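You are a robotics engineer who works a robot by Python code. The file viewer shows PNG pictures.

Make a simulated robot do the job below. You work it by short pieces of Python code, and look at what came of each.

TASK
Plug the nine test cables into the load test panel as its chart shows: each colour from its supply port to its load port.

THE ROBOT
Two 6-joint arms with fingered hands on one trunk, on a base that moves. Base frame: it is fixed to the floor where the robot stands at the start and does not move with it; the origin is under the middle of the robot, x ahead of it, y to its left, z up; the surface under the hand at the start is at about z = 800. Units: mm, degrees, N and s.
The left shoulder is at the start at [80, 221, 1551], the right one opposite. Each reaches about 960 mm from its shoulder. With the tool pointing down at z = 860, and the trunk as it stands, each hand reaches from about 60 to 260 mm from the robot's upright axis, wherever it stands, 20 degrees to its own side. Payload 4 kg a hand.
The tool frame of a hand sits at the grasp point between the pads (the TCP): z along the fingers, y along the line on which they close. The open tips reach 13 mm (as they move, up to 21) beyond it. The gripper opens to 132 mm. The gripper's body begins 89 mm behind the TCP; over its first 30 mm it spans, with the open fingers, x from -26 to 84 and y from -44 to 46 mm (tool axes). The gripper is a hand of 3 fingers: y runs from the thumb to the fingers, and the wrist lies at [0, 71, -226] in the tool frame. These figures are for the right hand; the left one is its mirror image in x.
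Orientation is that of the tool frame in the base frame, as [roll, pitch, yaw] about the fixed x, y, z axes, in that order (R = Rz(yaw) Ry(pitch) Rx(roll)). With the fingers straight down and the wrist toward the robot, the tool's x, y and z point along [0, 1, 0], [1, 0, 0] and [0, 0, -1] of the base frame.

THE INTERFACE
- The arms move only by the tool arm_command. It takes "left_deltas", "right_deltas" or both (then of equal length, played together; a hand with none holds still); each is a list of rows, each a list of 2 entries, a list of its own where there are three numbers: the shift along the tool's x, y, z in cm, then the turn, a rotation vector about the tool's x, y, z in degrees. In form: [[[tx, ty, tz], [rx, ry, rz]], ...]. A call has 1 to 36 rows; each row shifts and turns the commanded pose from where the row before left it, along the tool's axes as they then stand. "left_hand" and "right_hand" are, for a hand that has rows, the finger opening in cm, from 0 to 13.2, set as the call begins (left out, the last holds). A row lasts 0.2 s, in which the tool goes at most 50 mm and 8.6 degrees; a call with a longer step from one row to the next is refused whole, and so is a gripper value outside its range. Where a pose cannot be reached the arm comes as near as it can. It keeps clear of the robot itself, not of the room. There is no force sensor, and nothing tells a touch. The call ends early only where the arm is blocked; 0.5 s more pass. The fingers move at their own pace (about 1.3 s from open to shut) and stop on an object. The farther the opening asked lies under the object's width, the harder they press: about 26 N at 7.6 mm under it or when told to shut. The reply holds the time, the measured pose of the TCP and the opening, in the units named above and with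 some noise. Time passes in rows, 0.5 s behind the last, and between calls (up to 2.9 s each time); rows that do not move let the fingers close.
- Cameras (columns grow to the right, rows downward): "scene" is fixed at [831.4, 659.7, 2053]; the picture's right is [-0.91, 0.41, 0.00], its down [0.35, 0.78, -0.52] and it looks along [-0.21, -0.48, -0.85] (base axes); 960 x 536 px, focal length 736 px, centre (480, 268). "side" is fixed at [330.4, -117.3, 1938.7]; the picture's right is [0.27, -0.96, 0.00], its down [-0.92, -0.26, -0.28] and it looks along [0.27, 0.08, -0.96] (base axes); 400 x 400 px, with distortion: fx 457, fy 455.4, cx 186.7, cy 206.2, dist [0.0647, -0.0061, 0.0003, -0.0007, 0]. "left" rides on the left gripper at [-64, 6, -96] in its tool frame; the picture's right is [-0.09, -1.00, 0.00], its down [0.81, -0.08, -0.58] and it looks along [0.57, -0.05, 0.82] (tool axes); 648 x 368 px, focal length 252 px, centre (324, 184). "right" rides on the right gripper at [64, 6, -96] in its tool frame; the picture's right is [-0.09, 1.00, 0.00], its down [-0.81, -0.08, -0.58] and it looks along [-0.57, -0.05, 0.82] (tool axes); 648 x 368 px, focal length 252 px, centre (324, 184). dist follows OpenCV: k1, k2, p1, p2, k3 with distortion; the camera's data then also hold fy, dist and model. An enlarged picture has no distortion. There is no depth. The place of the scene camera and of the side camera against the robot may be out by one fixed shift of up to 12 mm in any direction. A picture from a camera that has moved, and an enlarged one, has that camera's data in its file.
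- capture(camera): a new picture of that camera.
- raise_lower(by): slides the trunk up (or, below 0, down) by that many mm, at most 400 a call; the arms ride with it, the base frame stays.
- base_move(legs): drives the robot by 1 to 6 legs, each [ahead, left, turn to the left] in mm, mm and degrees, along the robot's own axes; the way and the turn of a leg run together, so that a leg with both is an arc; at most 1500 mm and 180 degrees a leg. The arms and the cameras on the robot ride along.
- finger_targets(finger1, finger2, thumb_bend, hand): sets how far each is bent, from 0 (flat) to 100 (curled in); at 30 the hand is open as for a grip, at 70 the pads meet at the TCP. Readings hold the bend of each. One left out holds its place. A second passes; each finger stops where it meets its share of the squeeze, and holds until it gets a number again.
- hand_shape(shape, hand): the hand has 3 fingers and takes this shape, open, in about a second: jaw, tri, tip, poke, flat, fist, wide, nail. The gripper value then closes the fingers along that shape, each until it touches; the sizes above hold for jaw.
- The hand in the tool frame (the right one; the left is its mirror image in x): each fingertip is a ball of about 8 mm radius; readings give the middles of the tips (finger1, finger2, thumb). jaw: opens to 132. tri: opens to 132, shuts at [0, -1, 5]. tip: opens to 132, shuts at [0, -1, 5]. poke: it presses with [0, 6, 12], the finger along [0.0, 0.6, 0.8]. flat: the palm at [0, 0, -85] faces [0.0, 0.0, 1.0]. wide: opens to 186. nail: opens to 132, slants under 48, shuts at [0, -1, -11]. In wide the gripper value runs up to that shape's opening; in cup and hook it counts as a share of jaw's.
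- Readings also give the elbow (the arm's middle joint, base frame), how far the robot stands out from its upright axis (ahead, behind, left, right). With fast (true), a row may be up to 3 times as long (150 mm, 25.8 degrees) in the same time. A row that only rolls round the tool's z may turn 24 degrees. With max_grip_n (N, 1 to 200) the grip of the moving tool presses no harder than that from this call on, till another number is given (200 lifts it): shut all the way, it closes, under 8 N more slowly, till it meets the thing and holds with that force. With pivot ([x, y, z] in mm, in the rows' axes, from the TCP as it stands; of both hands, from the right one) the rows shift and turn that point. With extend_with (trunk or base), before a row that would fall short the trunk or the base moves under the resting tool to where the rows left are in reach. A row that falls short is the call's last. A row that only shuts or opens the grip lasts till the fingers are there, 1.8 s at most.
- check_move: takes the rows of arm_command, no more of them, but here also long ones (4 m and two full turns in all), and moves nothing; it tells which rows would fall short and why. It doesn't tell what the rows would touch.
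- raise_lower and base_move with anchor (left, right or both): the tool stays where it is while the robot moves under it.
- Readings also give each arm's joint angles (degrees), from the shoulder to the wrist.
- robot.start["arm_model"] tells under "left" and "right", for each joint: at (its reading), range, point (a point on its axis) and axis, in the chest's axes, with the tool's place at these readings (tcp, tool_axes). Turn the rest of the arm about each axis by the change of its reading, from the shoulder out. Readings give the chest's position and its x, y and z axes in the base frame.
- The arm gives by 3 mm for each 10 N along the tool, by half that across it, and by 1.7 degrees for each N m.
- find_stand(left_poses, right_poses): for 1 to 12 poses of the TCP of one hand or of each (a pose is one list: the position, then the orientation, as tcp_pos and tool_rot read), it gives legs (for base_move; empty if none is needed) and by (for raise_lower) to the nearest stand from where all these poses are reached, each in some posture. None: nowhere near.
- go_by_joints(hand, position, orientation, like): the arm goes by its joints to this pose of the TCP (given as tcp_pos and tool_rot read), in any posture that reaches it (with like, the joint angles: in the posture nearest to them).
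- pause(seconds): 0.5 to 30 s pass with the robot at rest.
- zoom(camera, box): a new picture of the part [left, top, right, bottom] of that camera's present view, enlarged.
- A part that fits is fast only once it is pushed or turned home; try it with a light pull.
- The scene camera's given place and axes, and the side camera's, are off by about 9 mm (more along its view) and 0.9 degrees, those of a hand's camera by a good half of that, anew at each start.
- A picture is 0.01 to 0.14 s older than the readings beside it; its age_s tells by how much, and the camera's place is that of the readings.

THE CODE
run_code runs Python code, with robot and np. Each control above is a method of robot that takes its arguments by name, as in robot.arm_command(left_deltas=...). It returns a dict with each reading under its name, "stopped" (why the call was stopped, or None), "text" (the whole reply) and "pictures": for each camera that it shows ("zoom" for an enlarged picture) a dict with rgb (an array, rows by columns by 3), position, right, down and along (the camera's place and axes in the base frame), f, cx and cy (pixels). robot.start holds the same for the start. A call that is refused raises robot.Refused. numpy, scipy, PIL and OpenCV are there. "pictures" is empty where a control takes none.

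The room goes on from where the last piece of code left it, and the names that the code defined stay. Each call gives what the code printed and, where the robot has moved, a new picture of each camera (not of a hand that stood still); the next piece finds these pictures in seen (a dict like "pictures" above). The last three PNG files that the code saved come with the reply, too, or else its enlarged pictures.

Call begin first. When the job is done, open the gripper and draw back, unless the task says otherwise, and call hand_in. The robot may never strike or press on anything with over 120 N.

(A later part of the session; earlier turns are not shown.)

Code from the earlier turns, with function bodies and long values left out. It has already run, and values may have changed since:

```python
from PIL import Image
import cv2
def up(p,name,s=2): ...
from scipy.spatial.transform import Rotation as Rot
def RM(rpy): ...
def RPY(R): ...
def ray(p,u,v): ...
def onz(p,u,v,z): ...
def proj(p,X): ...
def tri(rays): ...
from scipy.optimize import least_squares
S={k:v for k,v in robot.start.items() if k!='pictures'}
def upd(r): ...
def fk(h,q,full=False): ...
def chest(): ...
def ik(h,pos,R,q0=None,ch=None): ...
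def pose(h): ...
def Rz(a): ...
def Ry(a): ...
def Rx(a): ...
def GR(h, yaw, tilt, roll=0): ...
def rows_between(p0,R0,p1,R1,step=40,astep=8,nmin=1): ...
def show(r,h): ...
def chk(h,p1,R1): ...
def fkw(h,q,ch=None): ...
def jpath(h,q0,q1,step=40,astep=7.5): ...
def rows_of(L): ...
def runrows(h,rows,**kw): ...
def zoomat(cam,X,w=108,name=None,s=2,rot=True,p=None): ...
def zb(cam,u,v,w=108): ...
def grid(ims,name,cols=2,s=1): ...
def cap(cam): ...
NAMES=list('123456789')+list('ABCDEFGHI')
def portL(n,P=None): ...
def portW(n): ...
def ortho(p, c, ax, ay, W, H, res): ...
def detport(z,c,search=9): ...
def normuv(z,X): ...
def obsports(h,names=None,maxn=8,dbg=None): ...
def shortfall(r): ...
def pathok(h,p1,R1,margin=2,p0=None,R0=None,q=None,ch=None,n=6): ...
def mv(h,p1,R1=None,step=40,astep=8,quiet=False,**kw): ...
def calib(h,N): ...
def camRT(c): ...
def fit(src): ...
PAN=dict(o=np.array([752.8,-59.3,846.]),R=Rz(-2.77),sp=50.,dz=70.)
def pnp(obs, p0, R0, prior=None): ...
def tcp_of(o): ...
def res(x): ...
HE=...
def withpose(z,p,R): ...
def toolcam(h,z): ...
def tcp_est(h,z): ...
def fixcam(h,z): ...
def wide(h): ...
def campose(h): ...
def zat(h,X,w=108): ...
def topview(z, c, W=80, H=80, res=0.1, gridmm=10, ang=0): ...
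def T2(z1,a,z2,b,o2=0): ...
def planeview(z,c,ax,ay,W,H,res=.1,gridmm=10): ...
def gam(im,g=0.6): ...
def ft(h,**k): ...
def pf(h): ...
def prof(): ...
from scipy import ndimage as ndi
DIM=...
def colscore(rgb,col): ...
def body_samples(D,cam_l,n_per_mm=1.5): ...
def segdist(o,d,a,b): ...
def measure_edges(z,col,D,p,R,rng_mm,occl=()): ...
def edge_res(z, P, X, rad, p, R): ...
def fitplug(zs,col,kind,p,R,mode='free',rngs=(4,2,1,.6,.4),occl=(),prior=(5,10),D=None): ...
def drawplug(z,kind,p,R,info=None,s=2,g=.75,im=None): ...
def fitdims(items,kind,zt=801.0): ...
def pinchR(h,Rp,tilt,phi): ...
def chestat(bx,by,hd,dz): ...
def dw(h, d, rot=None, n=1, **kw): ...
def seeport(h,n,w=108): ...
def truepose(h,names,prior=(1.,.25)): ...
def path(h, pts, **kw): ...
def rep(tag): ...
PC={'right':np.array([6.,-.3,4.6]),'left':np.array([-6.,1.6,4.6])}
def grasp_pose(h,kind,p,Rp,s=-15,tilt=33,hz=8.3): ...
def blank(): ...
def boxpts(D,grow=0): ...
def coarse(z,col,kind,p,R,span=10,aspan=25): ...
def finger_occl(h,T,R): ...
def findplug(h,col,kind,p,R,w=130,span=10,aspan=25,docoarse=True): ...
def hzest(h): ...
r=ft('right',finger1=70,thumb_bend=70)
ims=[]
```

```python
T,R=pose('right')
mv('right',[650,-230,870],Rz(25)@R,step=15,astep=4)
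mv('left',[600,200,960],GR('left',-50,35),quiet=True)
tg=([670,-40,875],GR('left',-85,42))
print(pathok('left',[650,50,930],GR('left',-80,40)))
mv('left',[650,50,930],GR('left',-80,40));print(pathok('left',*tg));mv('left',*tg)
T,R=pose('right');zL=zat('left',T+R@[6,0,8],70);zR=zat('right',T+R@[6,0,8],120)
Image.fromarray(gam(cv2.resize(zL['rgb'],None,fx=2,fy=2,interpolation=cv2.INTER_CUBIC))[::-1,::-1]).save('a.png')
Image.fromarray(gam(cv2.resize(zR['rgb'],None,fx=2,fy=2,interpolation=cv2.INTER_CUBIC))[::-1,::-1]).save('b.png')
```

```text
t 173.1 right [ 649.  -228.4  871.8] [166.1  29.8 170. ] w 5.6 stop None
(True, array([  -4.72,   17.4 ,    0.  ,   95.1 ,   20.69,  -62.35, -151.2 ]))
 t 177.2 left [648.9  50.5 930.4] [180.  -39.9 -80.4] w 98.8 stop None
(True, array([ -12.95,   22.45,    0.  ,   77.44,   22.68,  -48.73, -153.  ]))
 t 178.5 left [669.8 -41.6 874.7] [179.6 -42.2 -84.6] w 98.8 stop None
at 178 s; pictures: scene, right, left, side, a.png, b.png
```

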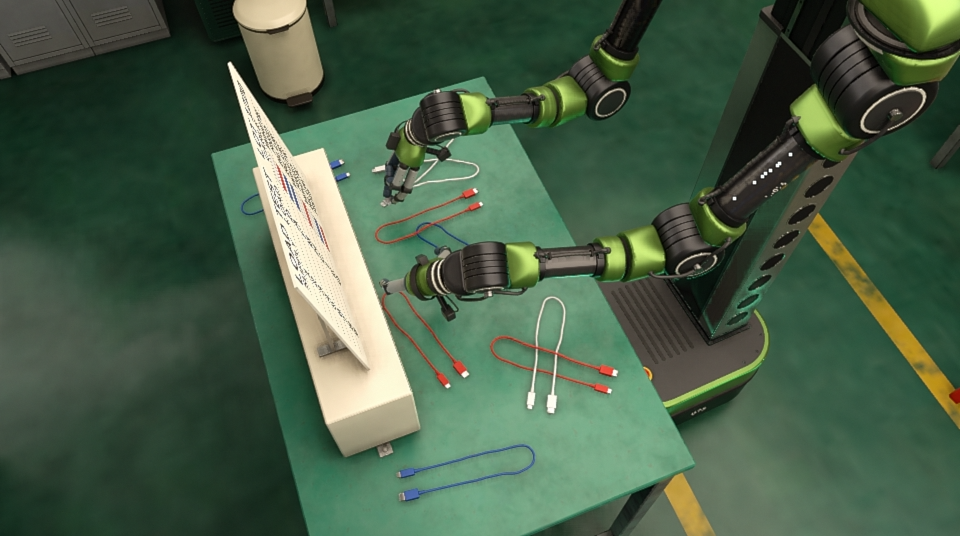

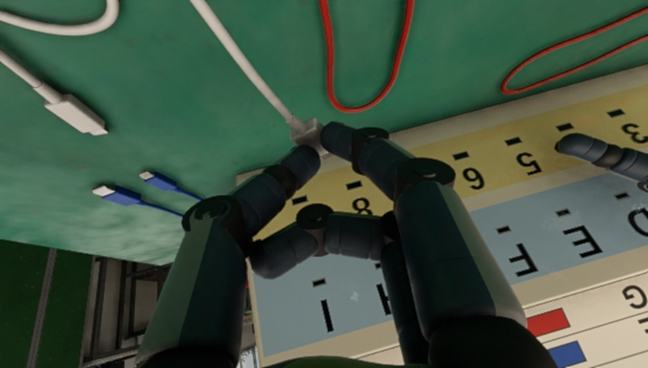

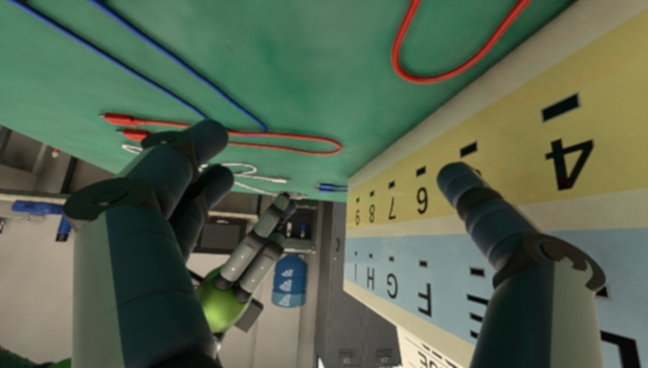

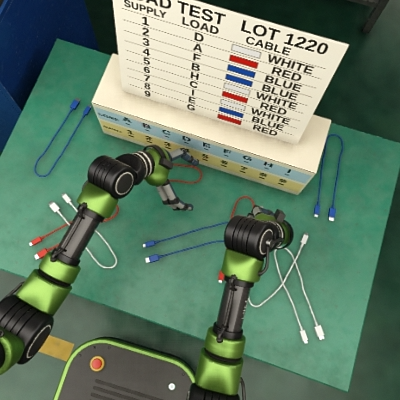

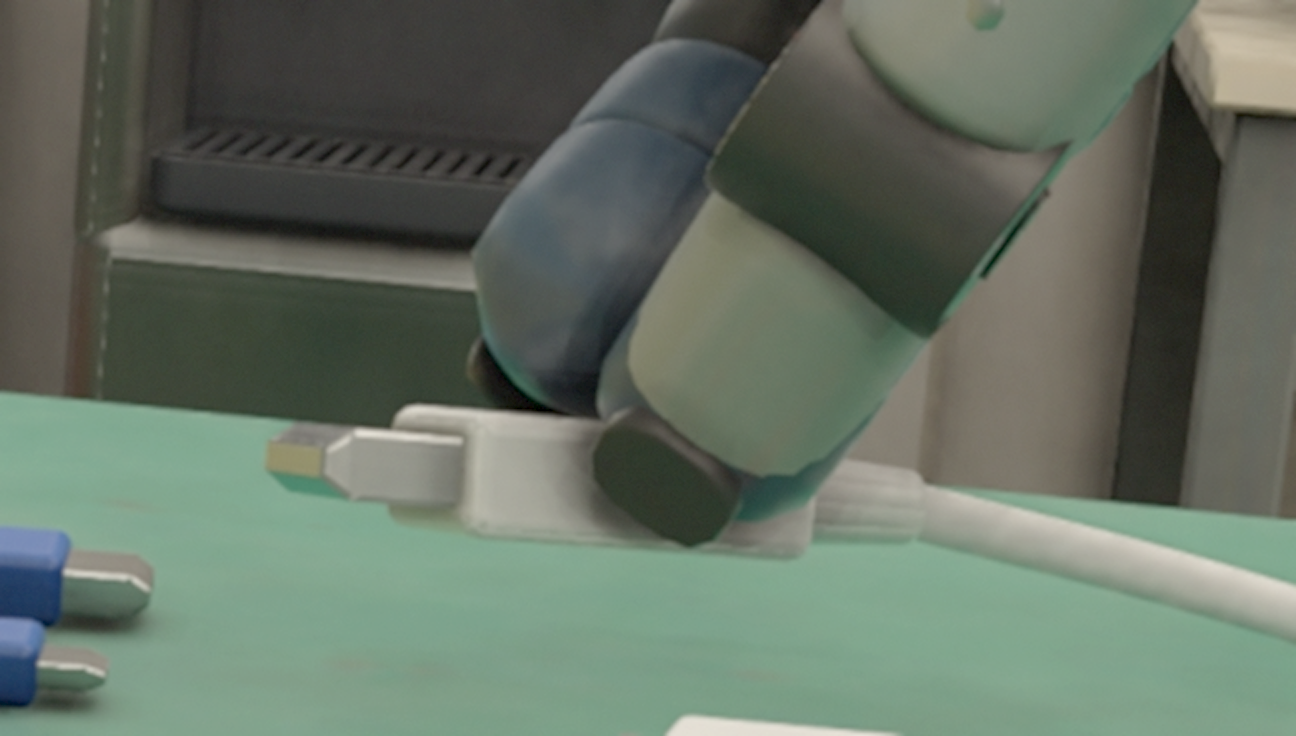

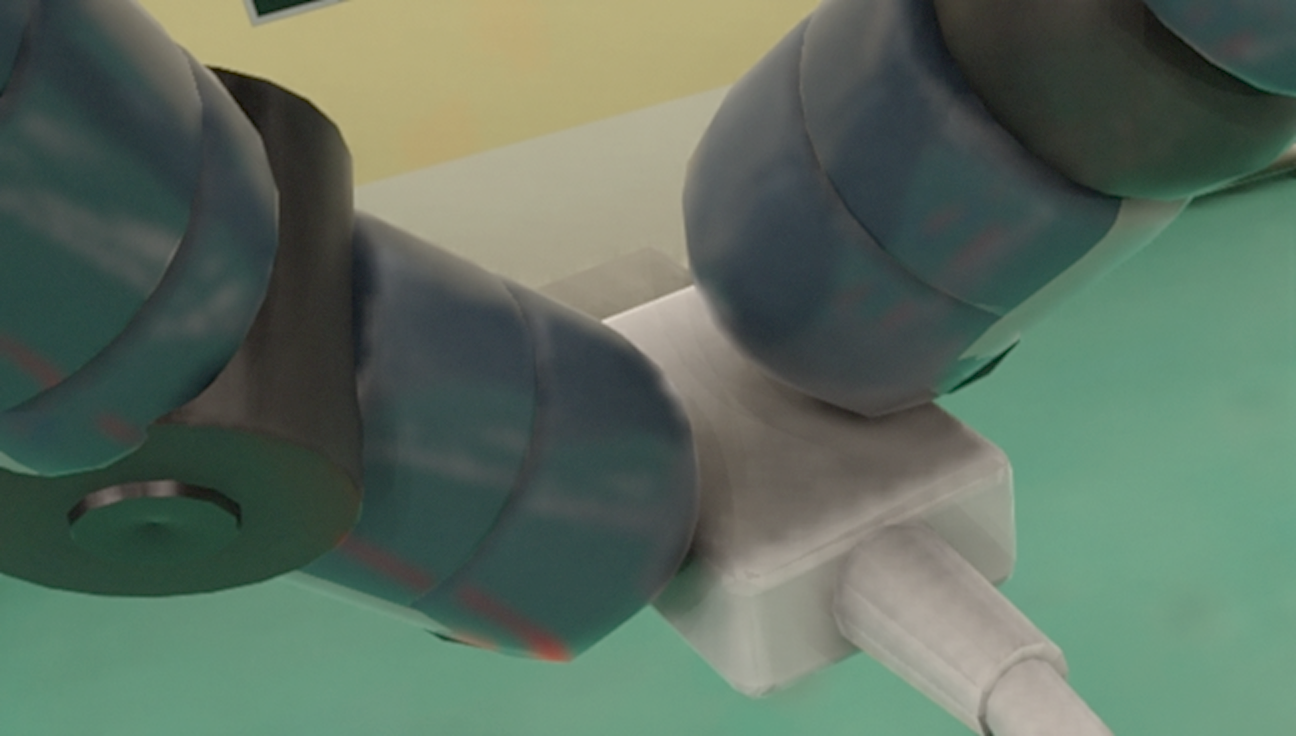

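```python
src3=r'''
DIM['A'].update(L=23.85,W=15.85,H=7.88,r=1.3,tl=9.,tw=12.,th=4.5,ch=2.,we=5.3,te=1.0)
DIM['C'].update(L=23.8,W=11.85,H=6.4,r=1.1,tl=6.5,tw=8.3,th=2.5,ch=2.,we=3.4,te=.55)
from scipy.spatial import ConvexHull
def tipverts(D):
    a=D['tl']-D['ch']
    return np.array([[x,sy*w,sz*t] for x,w,t in((0,D['tw']/2,D['th']/2),(a,D['tw']/2,D['th']/2),(D['tl'],D['we'],D['te'])) for sy,sz in((1,1),(-1,1),(-1,-1),(1,-1))])
def tip_samples(D,cam_l):
    V=tipverts(D);F=[[4*k+i,4*k+(i+1)%4,4*k+4+(i+1)%4,4*k+4+i] for k in(0,1) for i in range(4)]+[[8,9,10,11]]
    c=V.mean(0);E={}
    for f in F:
        n=np.cross(V[f[1]]-V[f[0]],V[f[2]]-V[f[0]]);n*=np.sign(n@(V[f[0]]-c));vis=n@(cam_l-V[f[0]])>0
        for a,b in zip(f,f[1:]+f[:1]): E.setdefault((min(a,b),max(a,b)),[]).append(vis)
    P=[];N=[]
    for (a,b),v in E.items():
        if len(v)==2 and v[0]!=v[1]:
            e=V[b]-V[a];L=np.linalg.norm(e)
            for t in np.linspace(.15,.85,max(1,int(L*1.5))):
                p=V[a]+t*e;n=np.cross(e,p-cam_l);n/=np.linalg.norm(n);n*=np.sign(n@(p-c));P.append(p);N.append(n)
    return np.array(P),np.array(N)
def hits_box(o,X,lo,hi):
    d=X-o;t1=(lo-o)/d;t2=(hi-o)/d
    tn=np.minimum(t1,t2).max(1);tf=np.maximum(t1,t2).min(1);return tn<tf
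def model_samples(D,cam_l,usetip=True):
    P,N=body_samples(D,cam_l);C=P+N*D['r'];d=C-cam_l;d/=np.linalg.norm(d,axis=1)[:,None]
    k=segdist(cam_l,d,np.array([-D['L']-.5,0,0]),np.array([-D['L']-30,0,0]))>3.7
    ontip=hits_box(cam_l,C,np.array([0,-D['tw']/2-.4,-D['th']/2-.4]),np.array([D['tl'],D['tw']/2+.4,D['th']/2+.4]))
    if cam_l[0]>0: k&=~ontip
    typ=np.where(ontip,1,0)[k];P,N=P[k],N[k];rad=np.full(len(P),D['r'])
    if usetip:
        P2,N2=tip_samples(D,cam_l);k=~hits_box(cam_l,P2,np.array([-D['L'],-D['W']/2-.2,-D['H']/2-.2]),np.array([.2,D['W']/2+.2,D['H']/2+.2]))
        P=np.r_[P,P2[k]];N=np.r_[N,N2[k]];rad=np.r_[rad,np.zeros(k.sum())];typ=np.r_[typ,np.full(k.sum(),2)]
    return P,N,rad,typ
def meas2(z,col,D,p,R,rg,occl,usetip):
    cam_l=R.T@(z['position']-p);P,N,rad,typ=model_samples(D,cam_l,usetip)
    C=P+N*rad[:,None];d=C-cam_l;d/=np.linalg.norm(d,axis=1)[:,None];k=np.ones(len(P),bool)
    for a,b,r_ in occl: k&=segdist(cam_l,d,R.T@(a-p),R.T@(b-p))>r_
    P,N,rad,typ,C=P[k],N[k],rad[k],typ[k],C[k]
    if len(P)==0: return P,N,rad,np.zeros((0,3))
    px=np.linalg.norm(cam_l)/min(z['f'],1500);st=px/3
    ts=np.arange(-rg-6*px,rg+6*px,st)
    uv=(proj(z,(C[:,None]+N[:,None]*ts[None,:,None])@R.T+p)-.5).astype(np.float32)
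    if 'sm' not in z: z['sm']=cv2.GaussianBlur(z['rgb'].astype(np.float32),(0,0),.8*max(1,z['f']/1500))
    prof=cv2.remap(z['sm'],uv[...,0],uv[...,1],cv2.INTER_LINEAR)
    g=ndi.gaussian_filter1d(prof,2,axis=1,order=1);gl=g.mean(-1);gc=g-gl[...,None]
    G=np.sqrt(gl**2*np.where(typ==1,3,.8)[:,None]+(gc**2).sum(-1)*3)*3/np.sqrt(np.clip(prof.mean(-1),30,255)/120)
    if col=='white':
        a=prof+4;cl=((a[...,0]-a[...,1])/(a[...,0]+a[...,1])>-.085)&((a[...,0]-a[...,2])/(a[...,0]+a[...,2])<.2)&(a.max(-1)>48)
    else: cl=colscore(prof,col)>-.06
    H,W=z['rgb'].shape[:2];oi=[];oX=[]
    for k in range(len(P)):
        Gk=G[k];c=[t for t in range(14,len(ts)-14) if Gk[t]>2.2 and Gk[t]>=Gk[t-4:t+5].max()]
        if typ[k]<2:
            c=[t for t in c if cl[k,t-14:t-7].mean()>.8 and (col=='white' or cl[k,t+7:t+14].mean()<.3)]
        if not c: continue
        t=max(c,key=lambda t:Gk[t]*np.exp(-.5*(ts[t]/rg*1.3)**2)*(1 if typ[k] or cl[k,t+7:t+14].mean()<.3 else .35))
        if not(2<uv[k,t,0]<W-3 and 2<uv[k,t,1]<H-3):continue
        den=Gk[t-1]-2*Gk[t]+Gk[t+1];tt=ts[t]+(st*.5*(Gk[t-1]-Gk[t+1])/den if den<0 else 0)
        oi.append(k);oX.append((C[k]+N[k]*tt)@R.T+p)
    return P[oi],N[oi],rad[oi],np.array(oX).reshape(-1,3)
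def fit2(zs,col,kind,p,R,rngs=(2,1.2,.8,.5,.35,.3),occl=(),prior=(3,10),usetip=True,p0=None,R0=None):
    D=DIM[kind];p=np.array(p,float);p0=p.copy() if p0 is None else np.array(p0);R0=R.copy() if R0 is None else R0
    for it,rg in enumerate(rngs):
        M=[]
        for z in zs:
            P,N,rad,X=meas2(z,col,D,p,R,rg,occl,usetip and rg<1.5)
            if len(P):
                o=z['position'];d=X-o;d/=np.linalg.norm(d,axis=1)[:,None];Nw=N@R.T
                m=np.cross(d,np.cross(Nw,P@R.T+p-o));m/=np.linalg.norm(m,axis=1)[:,None];m*=np.sign((m*Nw).sum(1))[:,None]
                M.append((o,P,N,X,m,rad))
        if sum(len(m[1]) for m in M)<8: return p,R,dict(n=0,rms=9,M=[],inl=0,sd=None)
        un=lambda x:(p+x[:3],R@Rot.from_rotvec(x[3:],degrees=True).as_matrix())
        edges=lambda pp,RR:np.concatenate([((P@RR.T+pp-o)*m).sum(1)+rad for o,P,N,X,m,rad in M])
        fs=max(.06,rg/5)
        def res(x):
            pp,RR=un(x);e=edges(pp,RR);e=np.sign(e)*fs*np.sqrt(np.log1p((e/fs)**2))
            k=max(.15,fs)
            return np.r_[e,(pp-p0)/prior[0]*k,Rot.from_matrix(R0.T@RR).as_rotvec(degrees=True)/prior[1]*k]
        s=least_squares(res,np.zeros(6),diff_step=None);p,R=un(s.x);e=edges(p,R)
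    inl=np.abs(e)<.12;sd=np.sqrt(np.diag(np.linalg.inv(s.jac.T@s.jac)))*.15
    return p,R,dict(n=len(e),inl=int(inl.sum()),rms=round(float(np.sqrt(np.mean(e[inl]**2))),3) if inl.any() else 9,M=[m[:4] for m in M],sd=sd)
def drawplug(z,kind,p,R,info=None,s=2,g=.7,port=None):
    D=DIM[kind];im=cv2.resize(gam(z['rgb'],g),None,fx=s,fy=s,interpolation=cv2.INTER_CUBIC)
    def pw(X): return tuple(int(round(t*16)) for t in proj(z,X)*s-.5)
    pt=lambda X:pw(np.array(X)@R.T+p)
    P,N=body_samples(D,R.T@(z['position']-p),1)
    for X in P+N*D['r']: cv2.circle(im,pt(X),8*s,(255,255,0),-1,cv2.LINE_AA,4)
    V=tipverts(D)
    for a,b in[(0,4),(1,5),(4,5),(4,8),(5,9),(8,9),(9,10),(10,11),(11,8)]: cv2.line(im,pt(V[a]),pt(V[b]),(0,255,255),1,cv2.LINE_AA,4)
    if info:
        for o,P,N,X in info['M']:
            if np.allclose(o,z['position']):
                for x in X: cv2.circle(im,pw(x),8*s,(255,0,255),-1,cv2.LINE_AA,4)
    if port:
        w,t=(6.5,2.75) if port.isdigit() else (4.65,1.75);c=[portW(port)+PAN['R']@[0,a*w,b*t] for a,b in((1,1),(-1,1),(-1,-1),(1,-1))]
        for a,b in zip(c,c[1:]+c[:1]): cv2.line(im,pw(a),pw(b),(255,120,0),1,cv2.LINE_AA,4)
    return im[::-1,::-1].copy()
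'''
open('plugfit3.py','w').write(src3);exec(src3)
def pick(z,u,v): return ray(z,648-u/2,368-v/2)
def manual(obs,p,R):
    # obs: list of (z,(u,v) in flipped 2x picture, local point)
    def res(x):
        RR=R@Rot.from_rotvec(x[3:]).as_matrix()
        return np.concatenate([(proj(z,RR@np.array(L)+p+x[:3])-[648-u/2,368-v/2]) for z,(u,v),L in obs])
    s=least_squares(res,np.zeros(6));return p+s.x[:3],R@Rot.from_rotvec(s.x[3:]).as_matrix()
T,R=zR['T']
p,Rp=manual([(zR,(755,695),(-23.5,7.5,-3.6)),(zR,(1012,580),(-23.5,-7.5,-3.6)),(zR,(1010,462),(-23.5,-7.5,3.6)),(zR,(645,247),(7,-6,2.25)),(zL,(468,530),(-.4,7.6,-3.6)),(zL,(807,555),(-23.5,7.6,-3.6)),(zL,(398,408),(-.4,-7.6,3.6))],T+R@[-8,0,22],Rz(20))
oc=finger_occl('right',T,R)
ims=[]
for zs in([zR,zL],[zR],[zL]):
    p1,R1,inf=fit2(zs,'white','A',p,Rp,occl=oc);print(R.T@(p1-T),RPY(R1),inf['n'],inf['inl'],inf['rms'],inf['sd'])
    if len(zs)==2: p,Rp=p1,R1;ims=[drawplug(z,'A',p1,R1,inf) for z in zs]
grid(ims,'a.png',1)
```

```text
[-1.93 -0.19 22.9 ] [ 8.21 -3.01 21.49] 116 100 0.043 [0.16 0.35 0.06 0.29 0.16 1.08]
[-1.67 -0.07 22.45] [ 9.61 -2.92 21.74] 44 43 0.036 [0.72 0.5  0.42 1.61 0.37 1.55]
[-1.19  0.65 22.51] [ 7.88 -3.69 26.32] 73 66 0.044 [0.27 2.71 0.51 0.48 0.23 5.39]
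at 178 s; pictures: a.png
```

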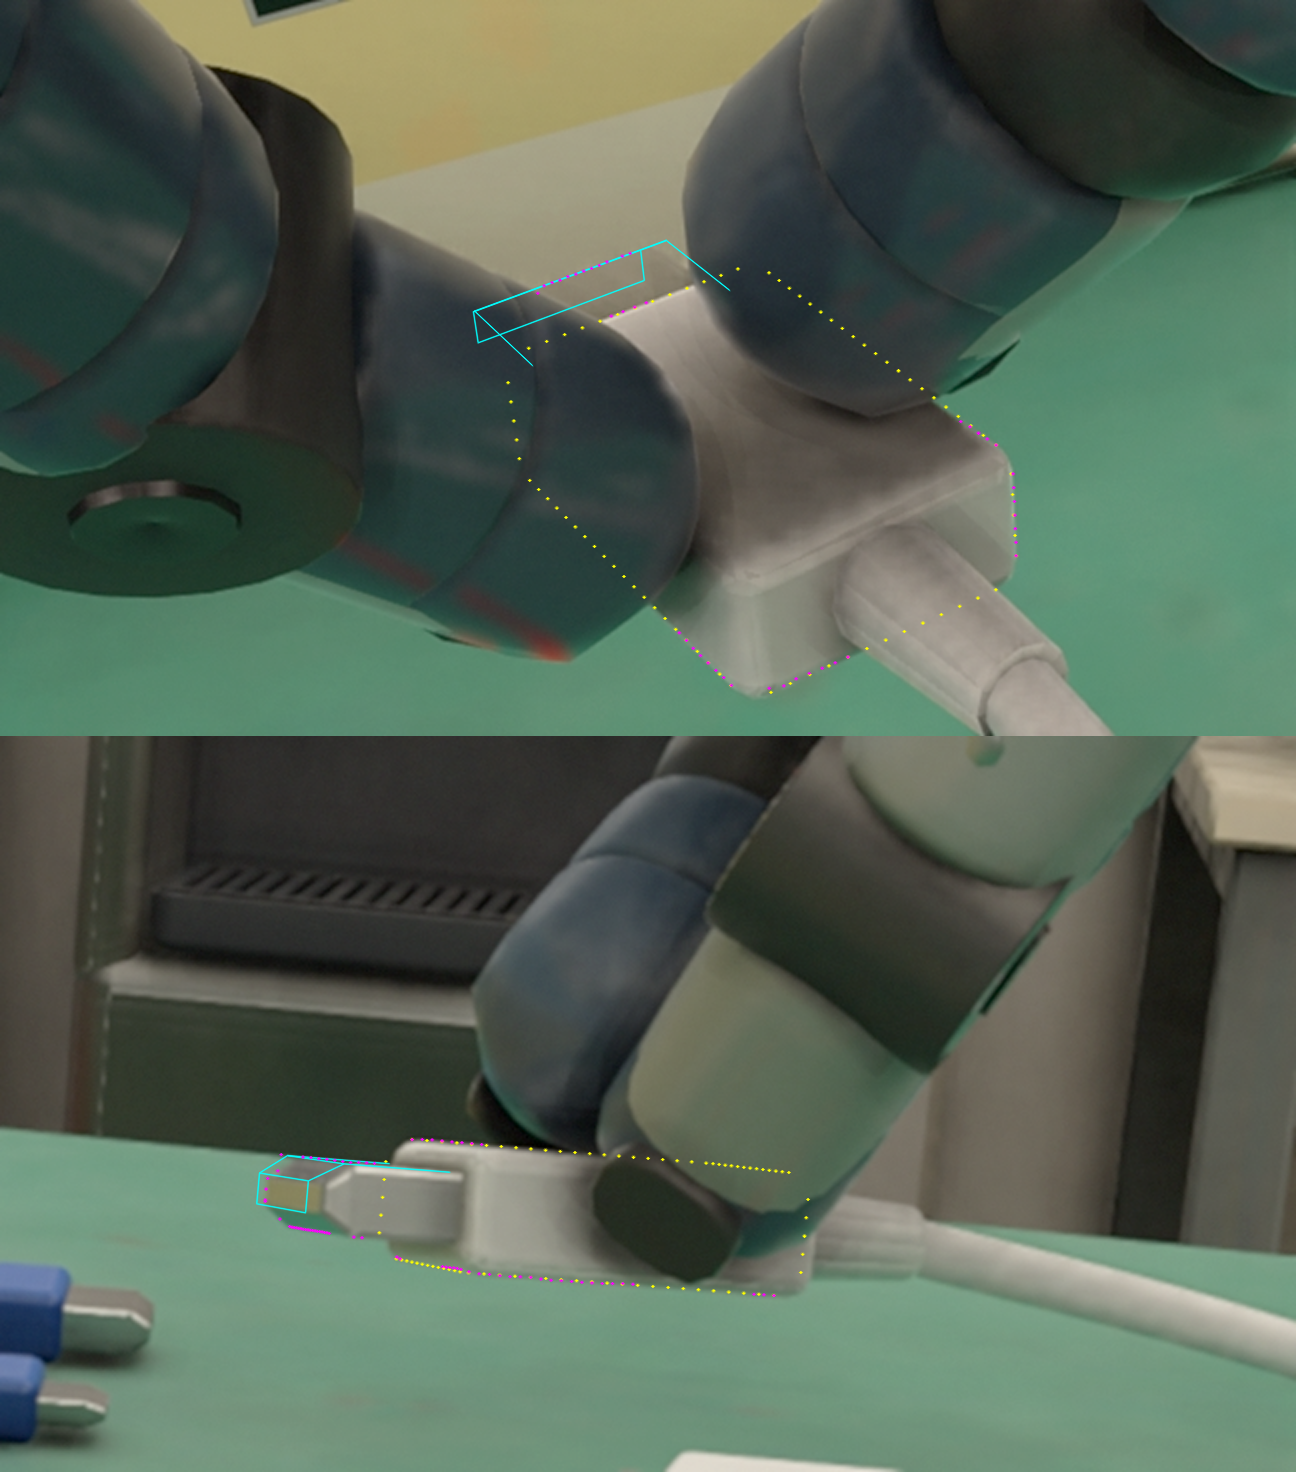

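```python
src4=r'''
def finger_occl(h,T,R,m=0.):
    t=[np.array(x,float) for x in S[h+'_fingertips']]
    f=min(t[:2],key=lambda x:abs(x[2]-5)+.01*abs(x[1]));th=t[2];o=np.array([0,1.9 if h=='left' else 0,0])
    return [(T+R@(f+o),T+R@(f+o+[0,20,-24]),8.3+m),(T+R@(th+o),T+R@(th+o+[0,-19,-26]),8.8+m)]
USED=set()
def regcam(h,near,maxn=4,verbose=True):
    w=wide(h);c=[]
    for n in NAMES:
        if n in USED: continue
        X=portW(n)
        if (X-w['position'])@w['along']<30: continue
        u,v=proj(w,X)
        if not(20<u<628 and 12<v<356):continue
        ring=proj(w,X+np.array([[0,a,b] for a,b in((10,0),(-10,0),(0,6),(0,-6),(9,5),(-9,5),(9,-5),(-9,-5))])@PAN['R'].T).astype(int)
        g=w['rgb'][np.clip(ring[:,1],0,367),np.clip(ring[:,0],0,647)].astype(float).mean(1)
        if g.min()<.6*g.max() or g.mean()<60: continue
        c.append((np.linalg.norm(X-near),n))
    obs={}
    for _,n in sorted(c)[:maxn+3]:
        z=zat(h,portW(n));b,im=detport(z,portW(n),5)
        if b is None: continue
        ew,eh=(13,5.48) if n.isdigit() else (9.35,3.46)
        if abs(b[1]-ew)>.55 or abs(b[2]-eh)>.3: continue
        obs[n]=(normuv(z,b[0]),)
        if len(obs)>=maxn:break
    p0,R0=camRT(w)
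    if not obs: print('  no ports seen by',h);return p0,R0
    p,R,s=pnp(obs,p0,R0,prior=REGPRIOR)
    if verbose: print('  reg',h,''.join(obs),p-p0,'res %.1f'%np.abs(s.fun).max())
    return p,R
REGPRIOR=(.8,.1)
def zreg(h,cam,X,w):
    cp=dict(position=cam[0],right=cam[1][:,0],down=cam[1][:,1],along=cam[1][:,2],f=251.8,cx=324.,cy=184.)
    u,v=proj(cp,X);z=withpose(zb(h,u,v,w),*cam);RT=cam[1]@HE[h][1].T;z['T']=(cam[0]-RT@HE[h][0],RT);return z
OTHER={'left':'right','right':'left'}
G={}
def report(p,R):
    D=DIM[G['kind']];e=PAN['R'].T@(p+R@[D['tl'],0,0]-portW(G['port']));a=RPY(PAN['R'].T@R)
    print(' tip rel. port (in,left,up)',e,'rpy',a);return e,a
def look(stereo=True,rngs=(1.2,.8,.5,.35,.3),prior=(1.5,4),save='a.png',s=2):
    h=G['h'];near=portW(G['port']);cam=regcam(h,near);RT=cam[1]@HE[h][1].T;T=cam[0]-RT@HE[h][0]
    p=T+RT@G['pt'];R=RT@G['Rt'];zs=[zreg(h,cam,p+R@[-6,0,0],108)]
    if stereo:
        o=OTHER[h];zs.append(zreg(o,regcam(o,near),p+R@[-4,0,0],G.get('w2',72)))
    p,R,inf=fit2(zs,G['col'],G['kind'],p,R,rngs=rngs,occl=finger_occl(h,T,RT),prior=prior)
    pt,Rt=RT.T@(p-T),RT.T@R
    print(' fit',inf['n'],inf['inl'],inf['rms'],'sd',inf['sd'],'shift in hand',G['Rt'].T@(pt-G['pt']),Rot.from_matrix(G['Rt'].T@Rt).as_rotvec(degrees=True))
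    G.update(pt=pt,Rt=Rt,p=p,R=R,T=T,RT=RT,zs=zs);report(p,R)
    if save: grid([drawplug(z,G['kind'],p,R,inf,s=s,port=G['port']) for z in zs],save,1)
def goal(gap,off=(0,0),rpy=(0,0,0)):
    Rg=PAN['R']@RM(rpy);R=Rg@G['Rt'].T
    return portW(G['port'])+PAN['R']@[-gap,off[0],off[1]]-Rg@[DIM[G['kind']]['tl'],0,0]-R@G['pt'],R
def servo(gap,off=(0,0),rpy=(0,0,0),step=4,**kw):
    # relative move from the last measured true tool pose
    T,R=goal(gap,off,rpy);h=G['h'];rows=rows_between(G['T'],G['RT'],T,R,step=step,astep=2)
    r=upd(robot.arm_command(**{h+'_deltas':rows},**kw));G['T'],G['RT']=T,R
    if r['stopped'] or shortfall(r): print('!!',r['stopped'],shortfall(r))
    return r
'''
open('plugfit4.py','w').write(src4);exec(src4)
Rp2=Rz(3)@Rp
p1,R1,inf=fit2([zR,zL],'white','A',p+Rp2@[0,.6,0],Rp2,rngs=(.8,.5,.35,.3),occl=finger_occl('right',T,R));print(R.T@(p1-T),RPY(R1),inf['n'],inf['inl'],inf['rms'],inf['sd'])
G.update(h='right',col='white',kind='A',port='7',pt=R.T@(p1-T),Rt=R.T@R1)
Tg,Rg=goal(12);print(Tg,RPY(Rg),pathok('right',Tg,Rg))
mv('left',[660,20,880],GR('left',-70,42))
mv('right',Tg+[-25,0,15],Rg,step=15,astep=4);mv('right',Tg,Rg,step=10)
look()
```

```text
[-1.87 -0.08 22.86] [ 8.11 -2.97 21.79] 134 117 0.048 [0.15 0.33 0.06 0.24 0.14 1.02]
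[ 714.48 -152.6   864.5 ] [175.85  31.23 150.2 ] (True, array([ -17.3 ,   34.22,    0.  ,   61.54,  -46.31, -102.28,  -40.28]))
 t 179.4 left [660.3  19.6 878.3] [-179.4  -42.1  -70.4] w 98.8 stop None
 t 181.3 right [ 687.9 -152.7  881.1] [175.8  31.2 150.4] w 5.7 stop None
 t 182.6 right [ 715.6 -152.7  862.5] [175.9  31.  150.3] w 5.7 stop None
  reg right 6GH5 [0.2  0.03 0.97] res 2.2
  reg left 6F5E [0.27 0.79 0.04] res 1.0
 fit 122 98 0.055 sd [0.07 0.11 0.05 0.35 0.15 0.33] shift in hand [-0.01  0.59 -0.01] [ 0.3  -1.63  1.85]
 tip rel. port (in,left,up) [-11.04   0.84  -0.25] rpy [ 0.29 -1.43  1.87]
at 183 s; pictures: scene, right, left, side, a.png
```

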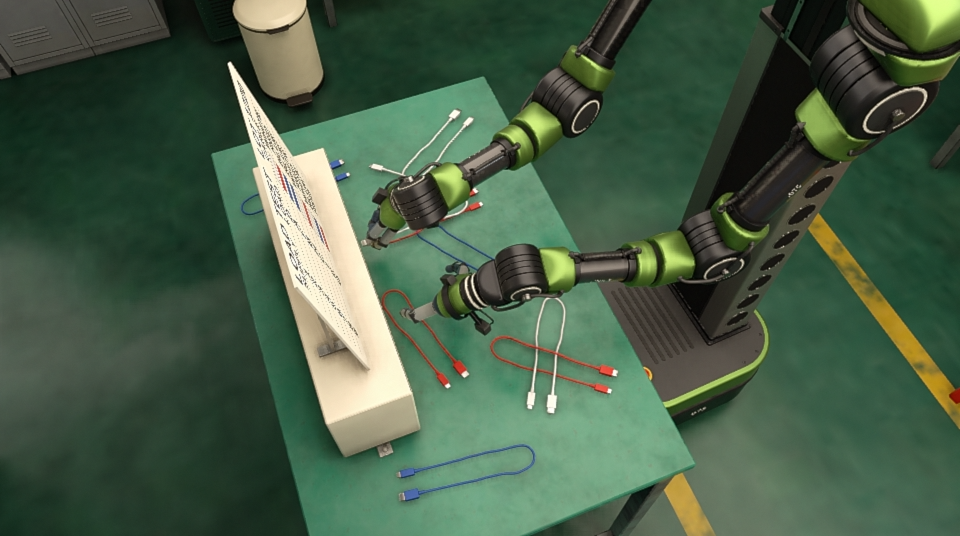

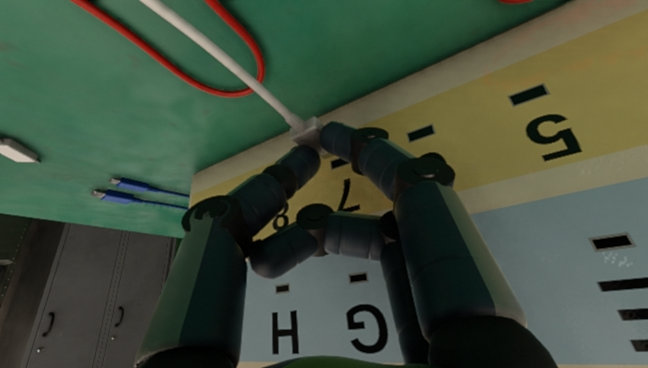

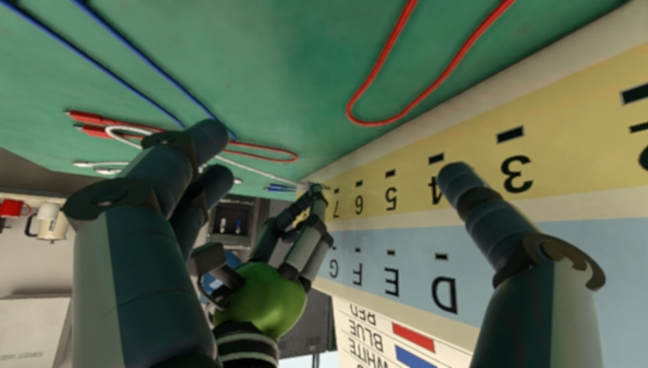

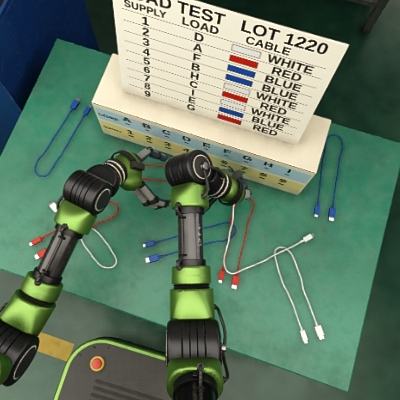

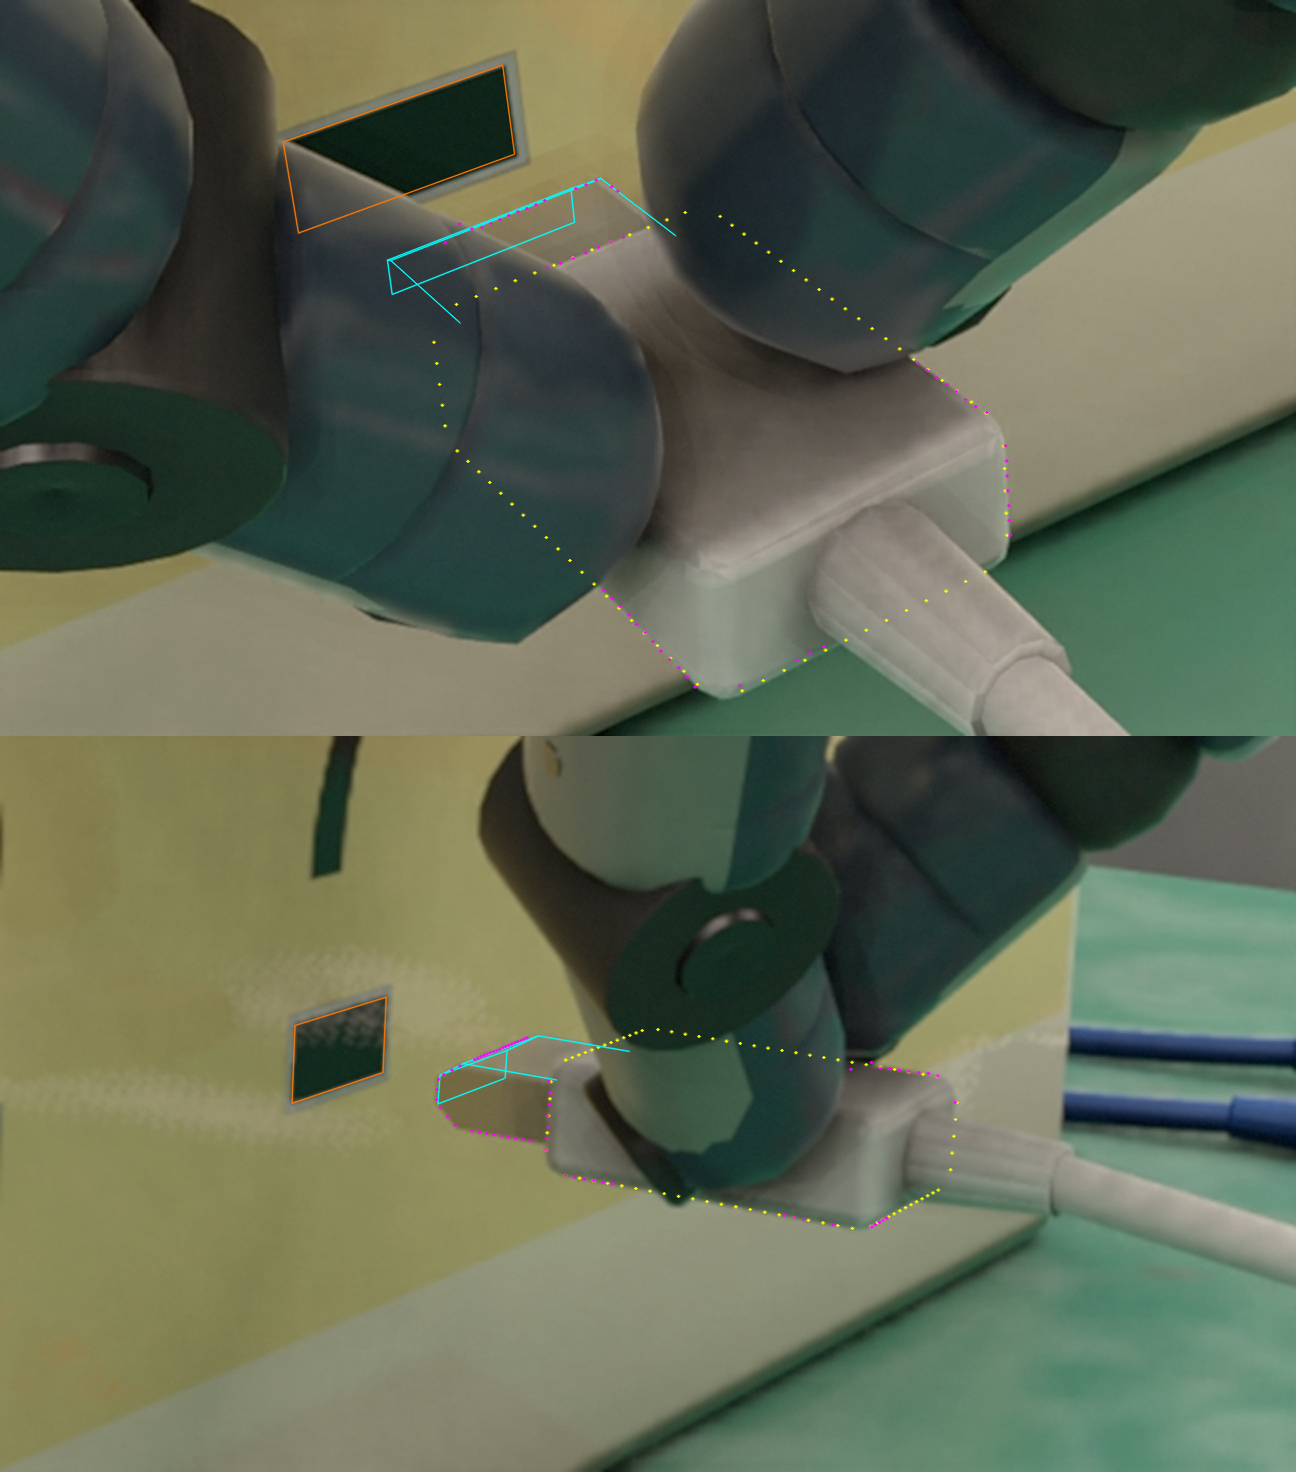

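```python
servo(2);look(save='a.png')
e,a=report(G['p'],G['R'])
if abs(e[1])<.8 and abs(e[2])<.8:
    servo(-4,step=2);look(save='b.png');pf('right')
```

```text
reg right 6G5 [ 0.24 -0.37 -0.31] res 0.8
  reg left 6F5E [0.25 0.69 0.02] res 0.9
 fit 126 91 0.043 sd [0.07 0.18 0.05 0.34 0.12 0.47] shift in hand [-0.04  0.19  0.03] [-0.37 -0.21  0.36]
 tip rel. port (in,left,up) [-1.49  0.47 -0.04] rpy [-0.58 -0.47  0.21]
 tip rel. port (in,left,up) [-1.49  0.47 -0.04] rpy [-0.58 -0.47  0.21]
  reg right 6G5 [ 0.64  0.17 -0.38] res 0.8
  reg left 6F5E [ 0.26  0.76 -0.08] res 1.0
 fit 135 109 0.043 sd [0.07 0.08 0.04 0.29 0.12 0.24] shift in hand [-0.6   0.21  0.27] [ 0.59 -1.14  2.39]
 tip rel. port (in,left,up) [1.97 0.47 0.19] rpy [ 0.69 -1.18  2.53]
[70.0, 100.0, 70.0] [[11.9, 6.3, 8.3], [-11.8, -21.2, -44.3], [-0.6, -11.0, 6.5]] 5.0 fingers
at 185 s; pictures: scene, right, side, a.png, b.png
```

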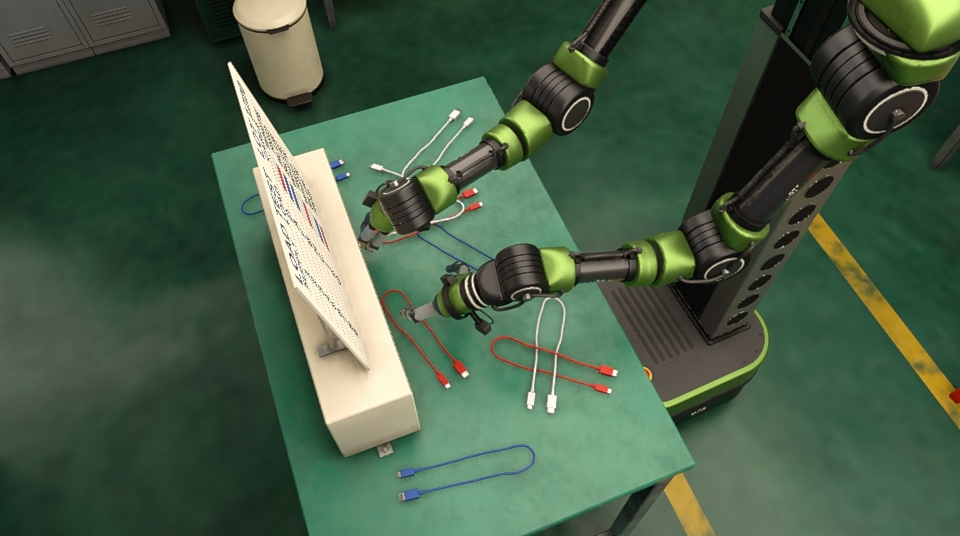

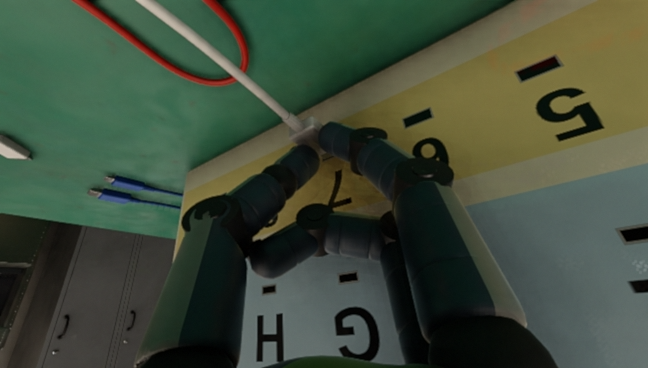

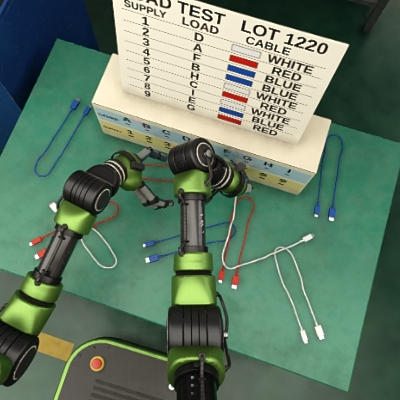

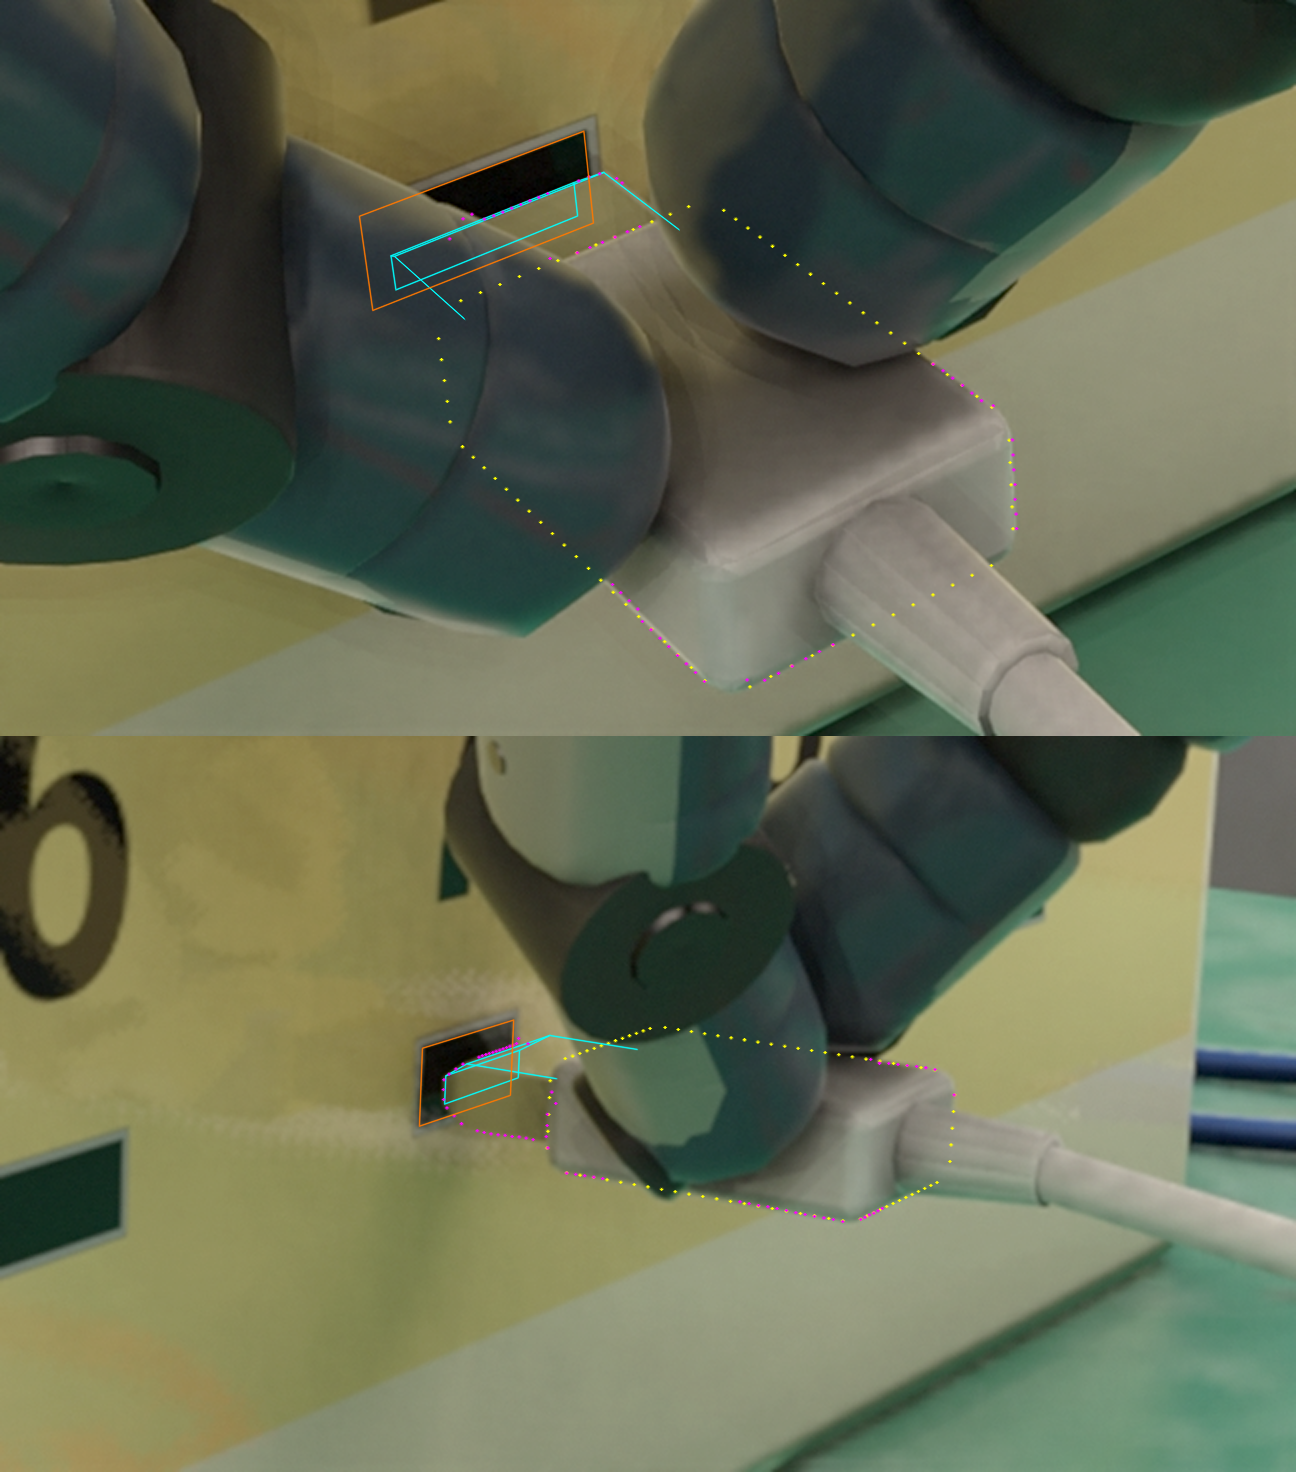

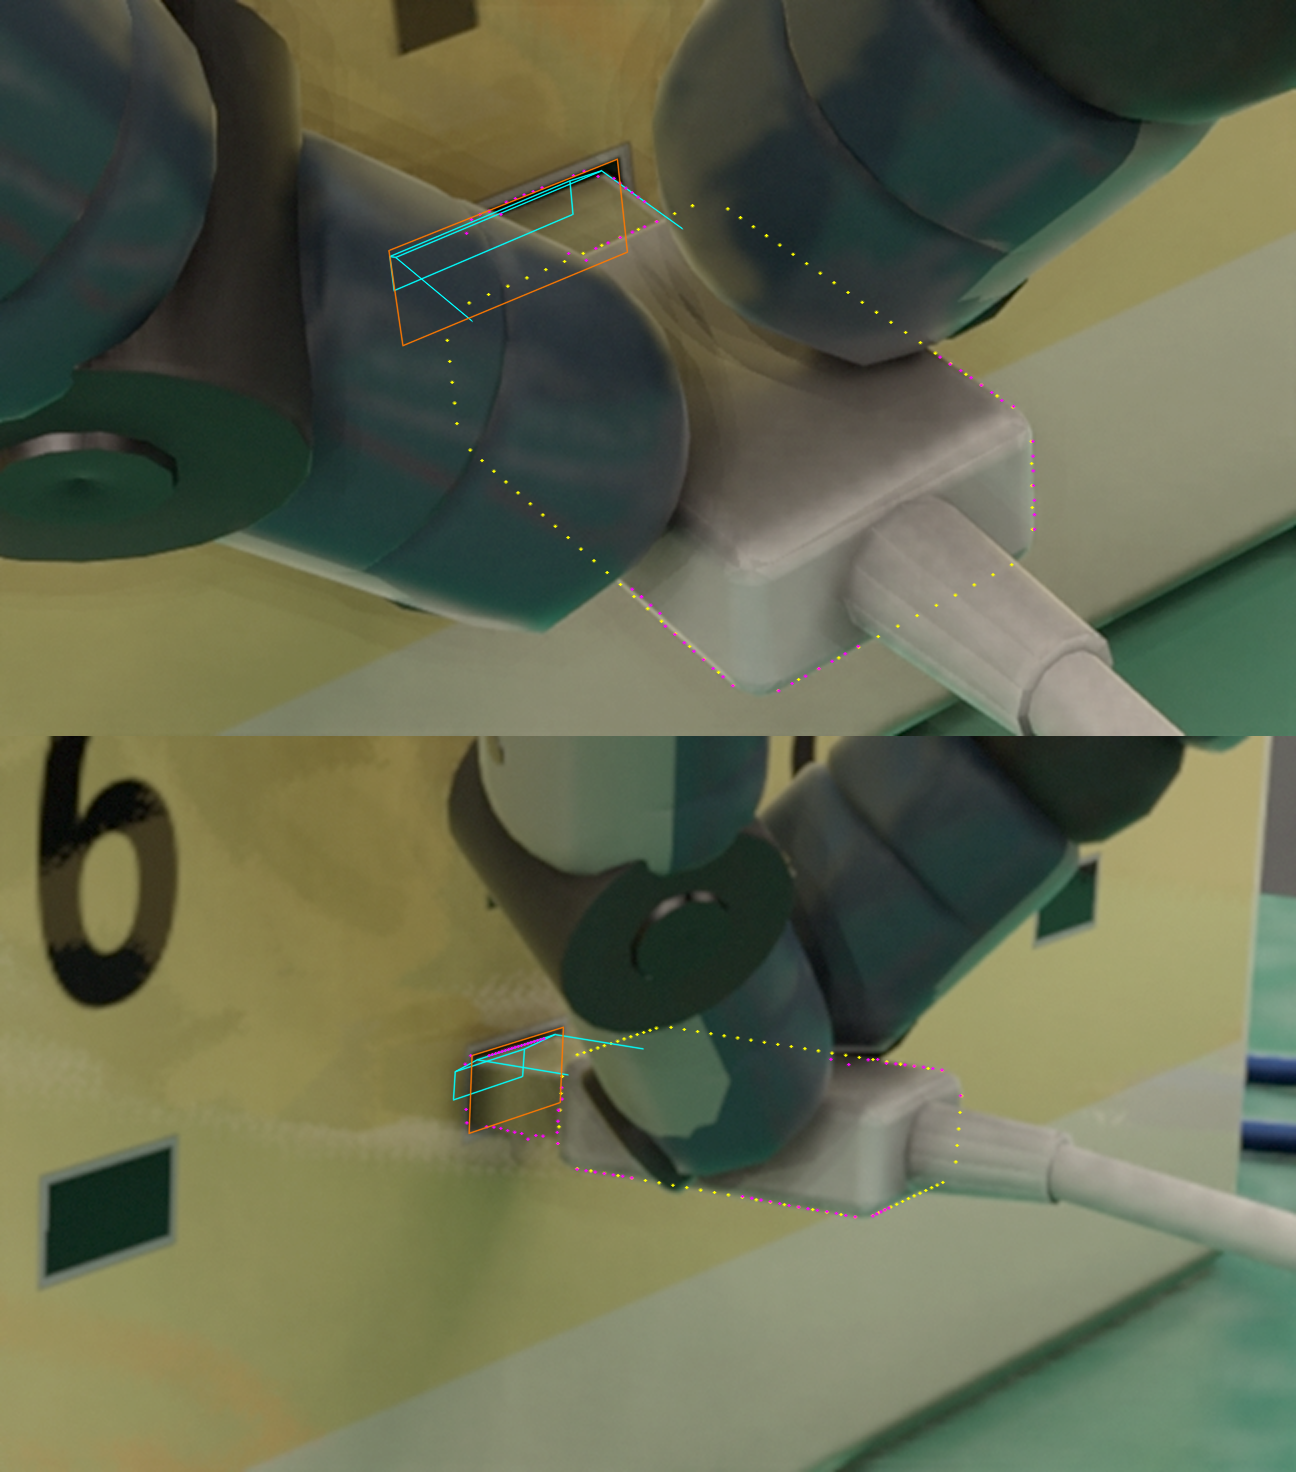

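```python
def nudge(d,rot=(0,0,0),n=2):
    # shift (panel axes) and turn about the plug tip
    h=G['h'];T,R=G['T'],G['RT'];c=G['p']+G['R']@[DIM[G['kind']]['tl']-2,0,0]
    Q=PAN['R']@RM(rot)@PAN['R'].T;T1=c+Q@(T-c)+PAN['R']@np.array(d,float);R1=Q@R
    r=upd(robot.arm_command(**{h+'_deltas':rows_between(T,R,T1,R1,step=3,astep=2,nmin=n)}));G['T'],G['RT']=T1,R1
    if r['stopped'] or shortfall(r): print('!!',r['stopped'],shortfall(r))
nudge([0,-.7,0],(0,0,-2));look(save=None)
nudge([3,0,0],n=3);look(save='b.png');pf('right')
```

```text
reg right 6GH5 [ 1.06 -0.04  0.57] res 1.3
  reg left 6F5E [ 0.32  0.79 -0.07] res 1.0
 fit 127 96 0.038 sd [0.07 0.09 0.05 0.26 0.14 0.25] shift in hand [-0.45  0.08 -0.2 ] [0.93 0.17 0.74]
 tip rel. port (in,left,up) [2.59 0.32 0.09] rpy [ 1.52 -0.66  1.28]
  reg right 6GH5 [-0.74 -0.42  0.7 ] res 0.9
  reg left 65E4 [ 0.25  0.73 -0.04] res 0.9
 fit 126 101 0.049 sd [0.12 0.1  0.05 0.27 0.16 0.3 ] shift in hand [-0.86 -0.23 -0.9 ] [-0.95 -1.93 -2.28]
 tip rel. port (in,left,up) [3.74 0.21 0.09] rpy [ 0.69 -2.46 -1.01]
[70.0, 100.0, 70.0] [[12.6, 5.0, 7.9], [-11.8, -21.2, -44.3], [-0.6, -11.0, 6.5]] 4.6 fingers
at 186 s; pictures: scene, right, side, b.png
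```

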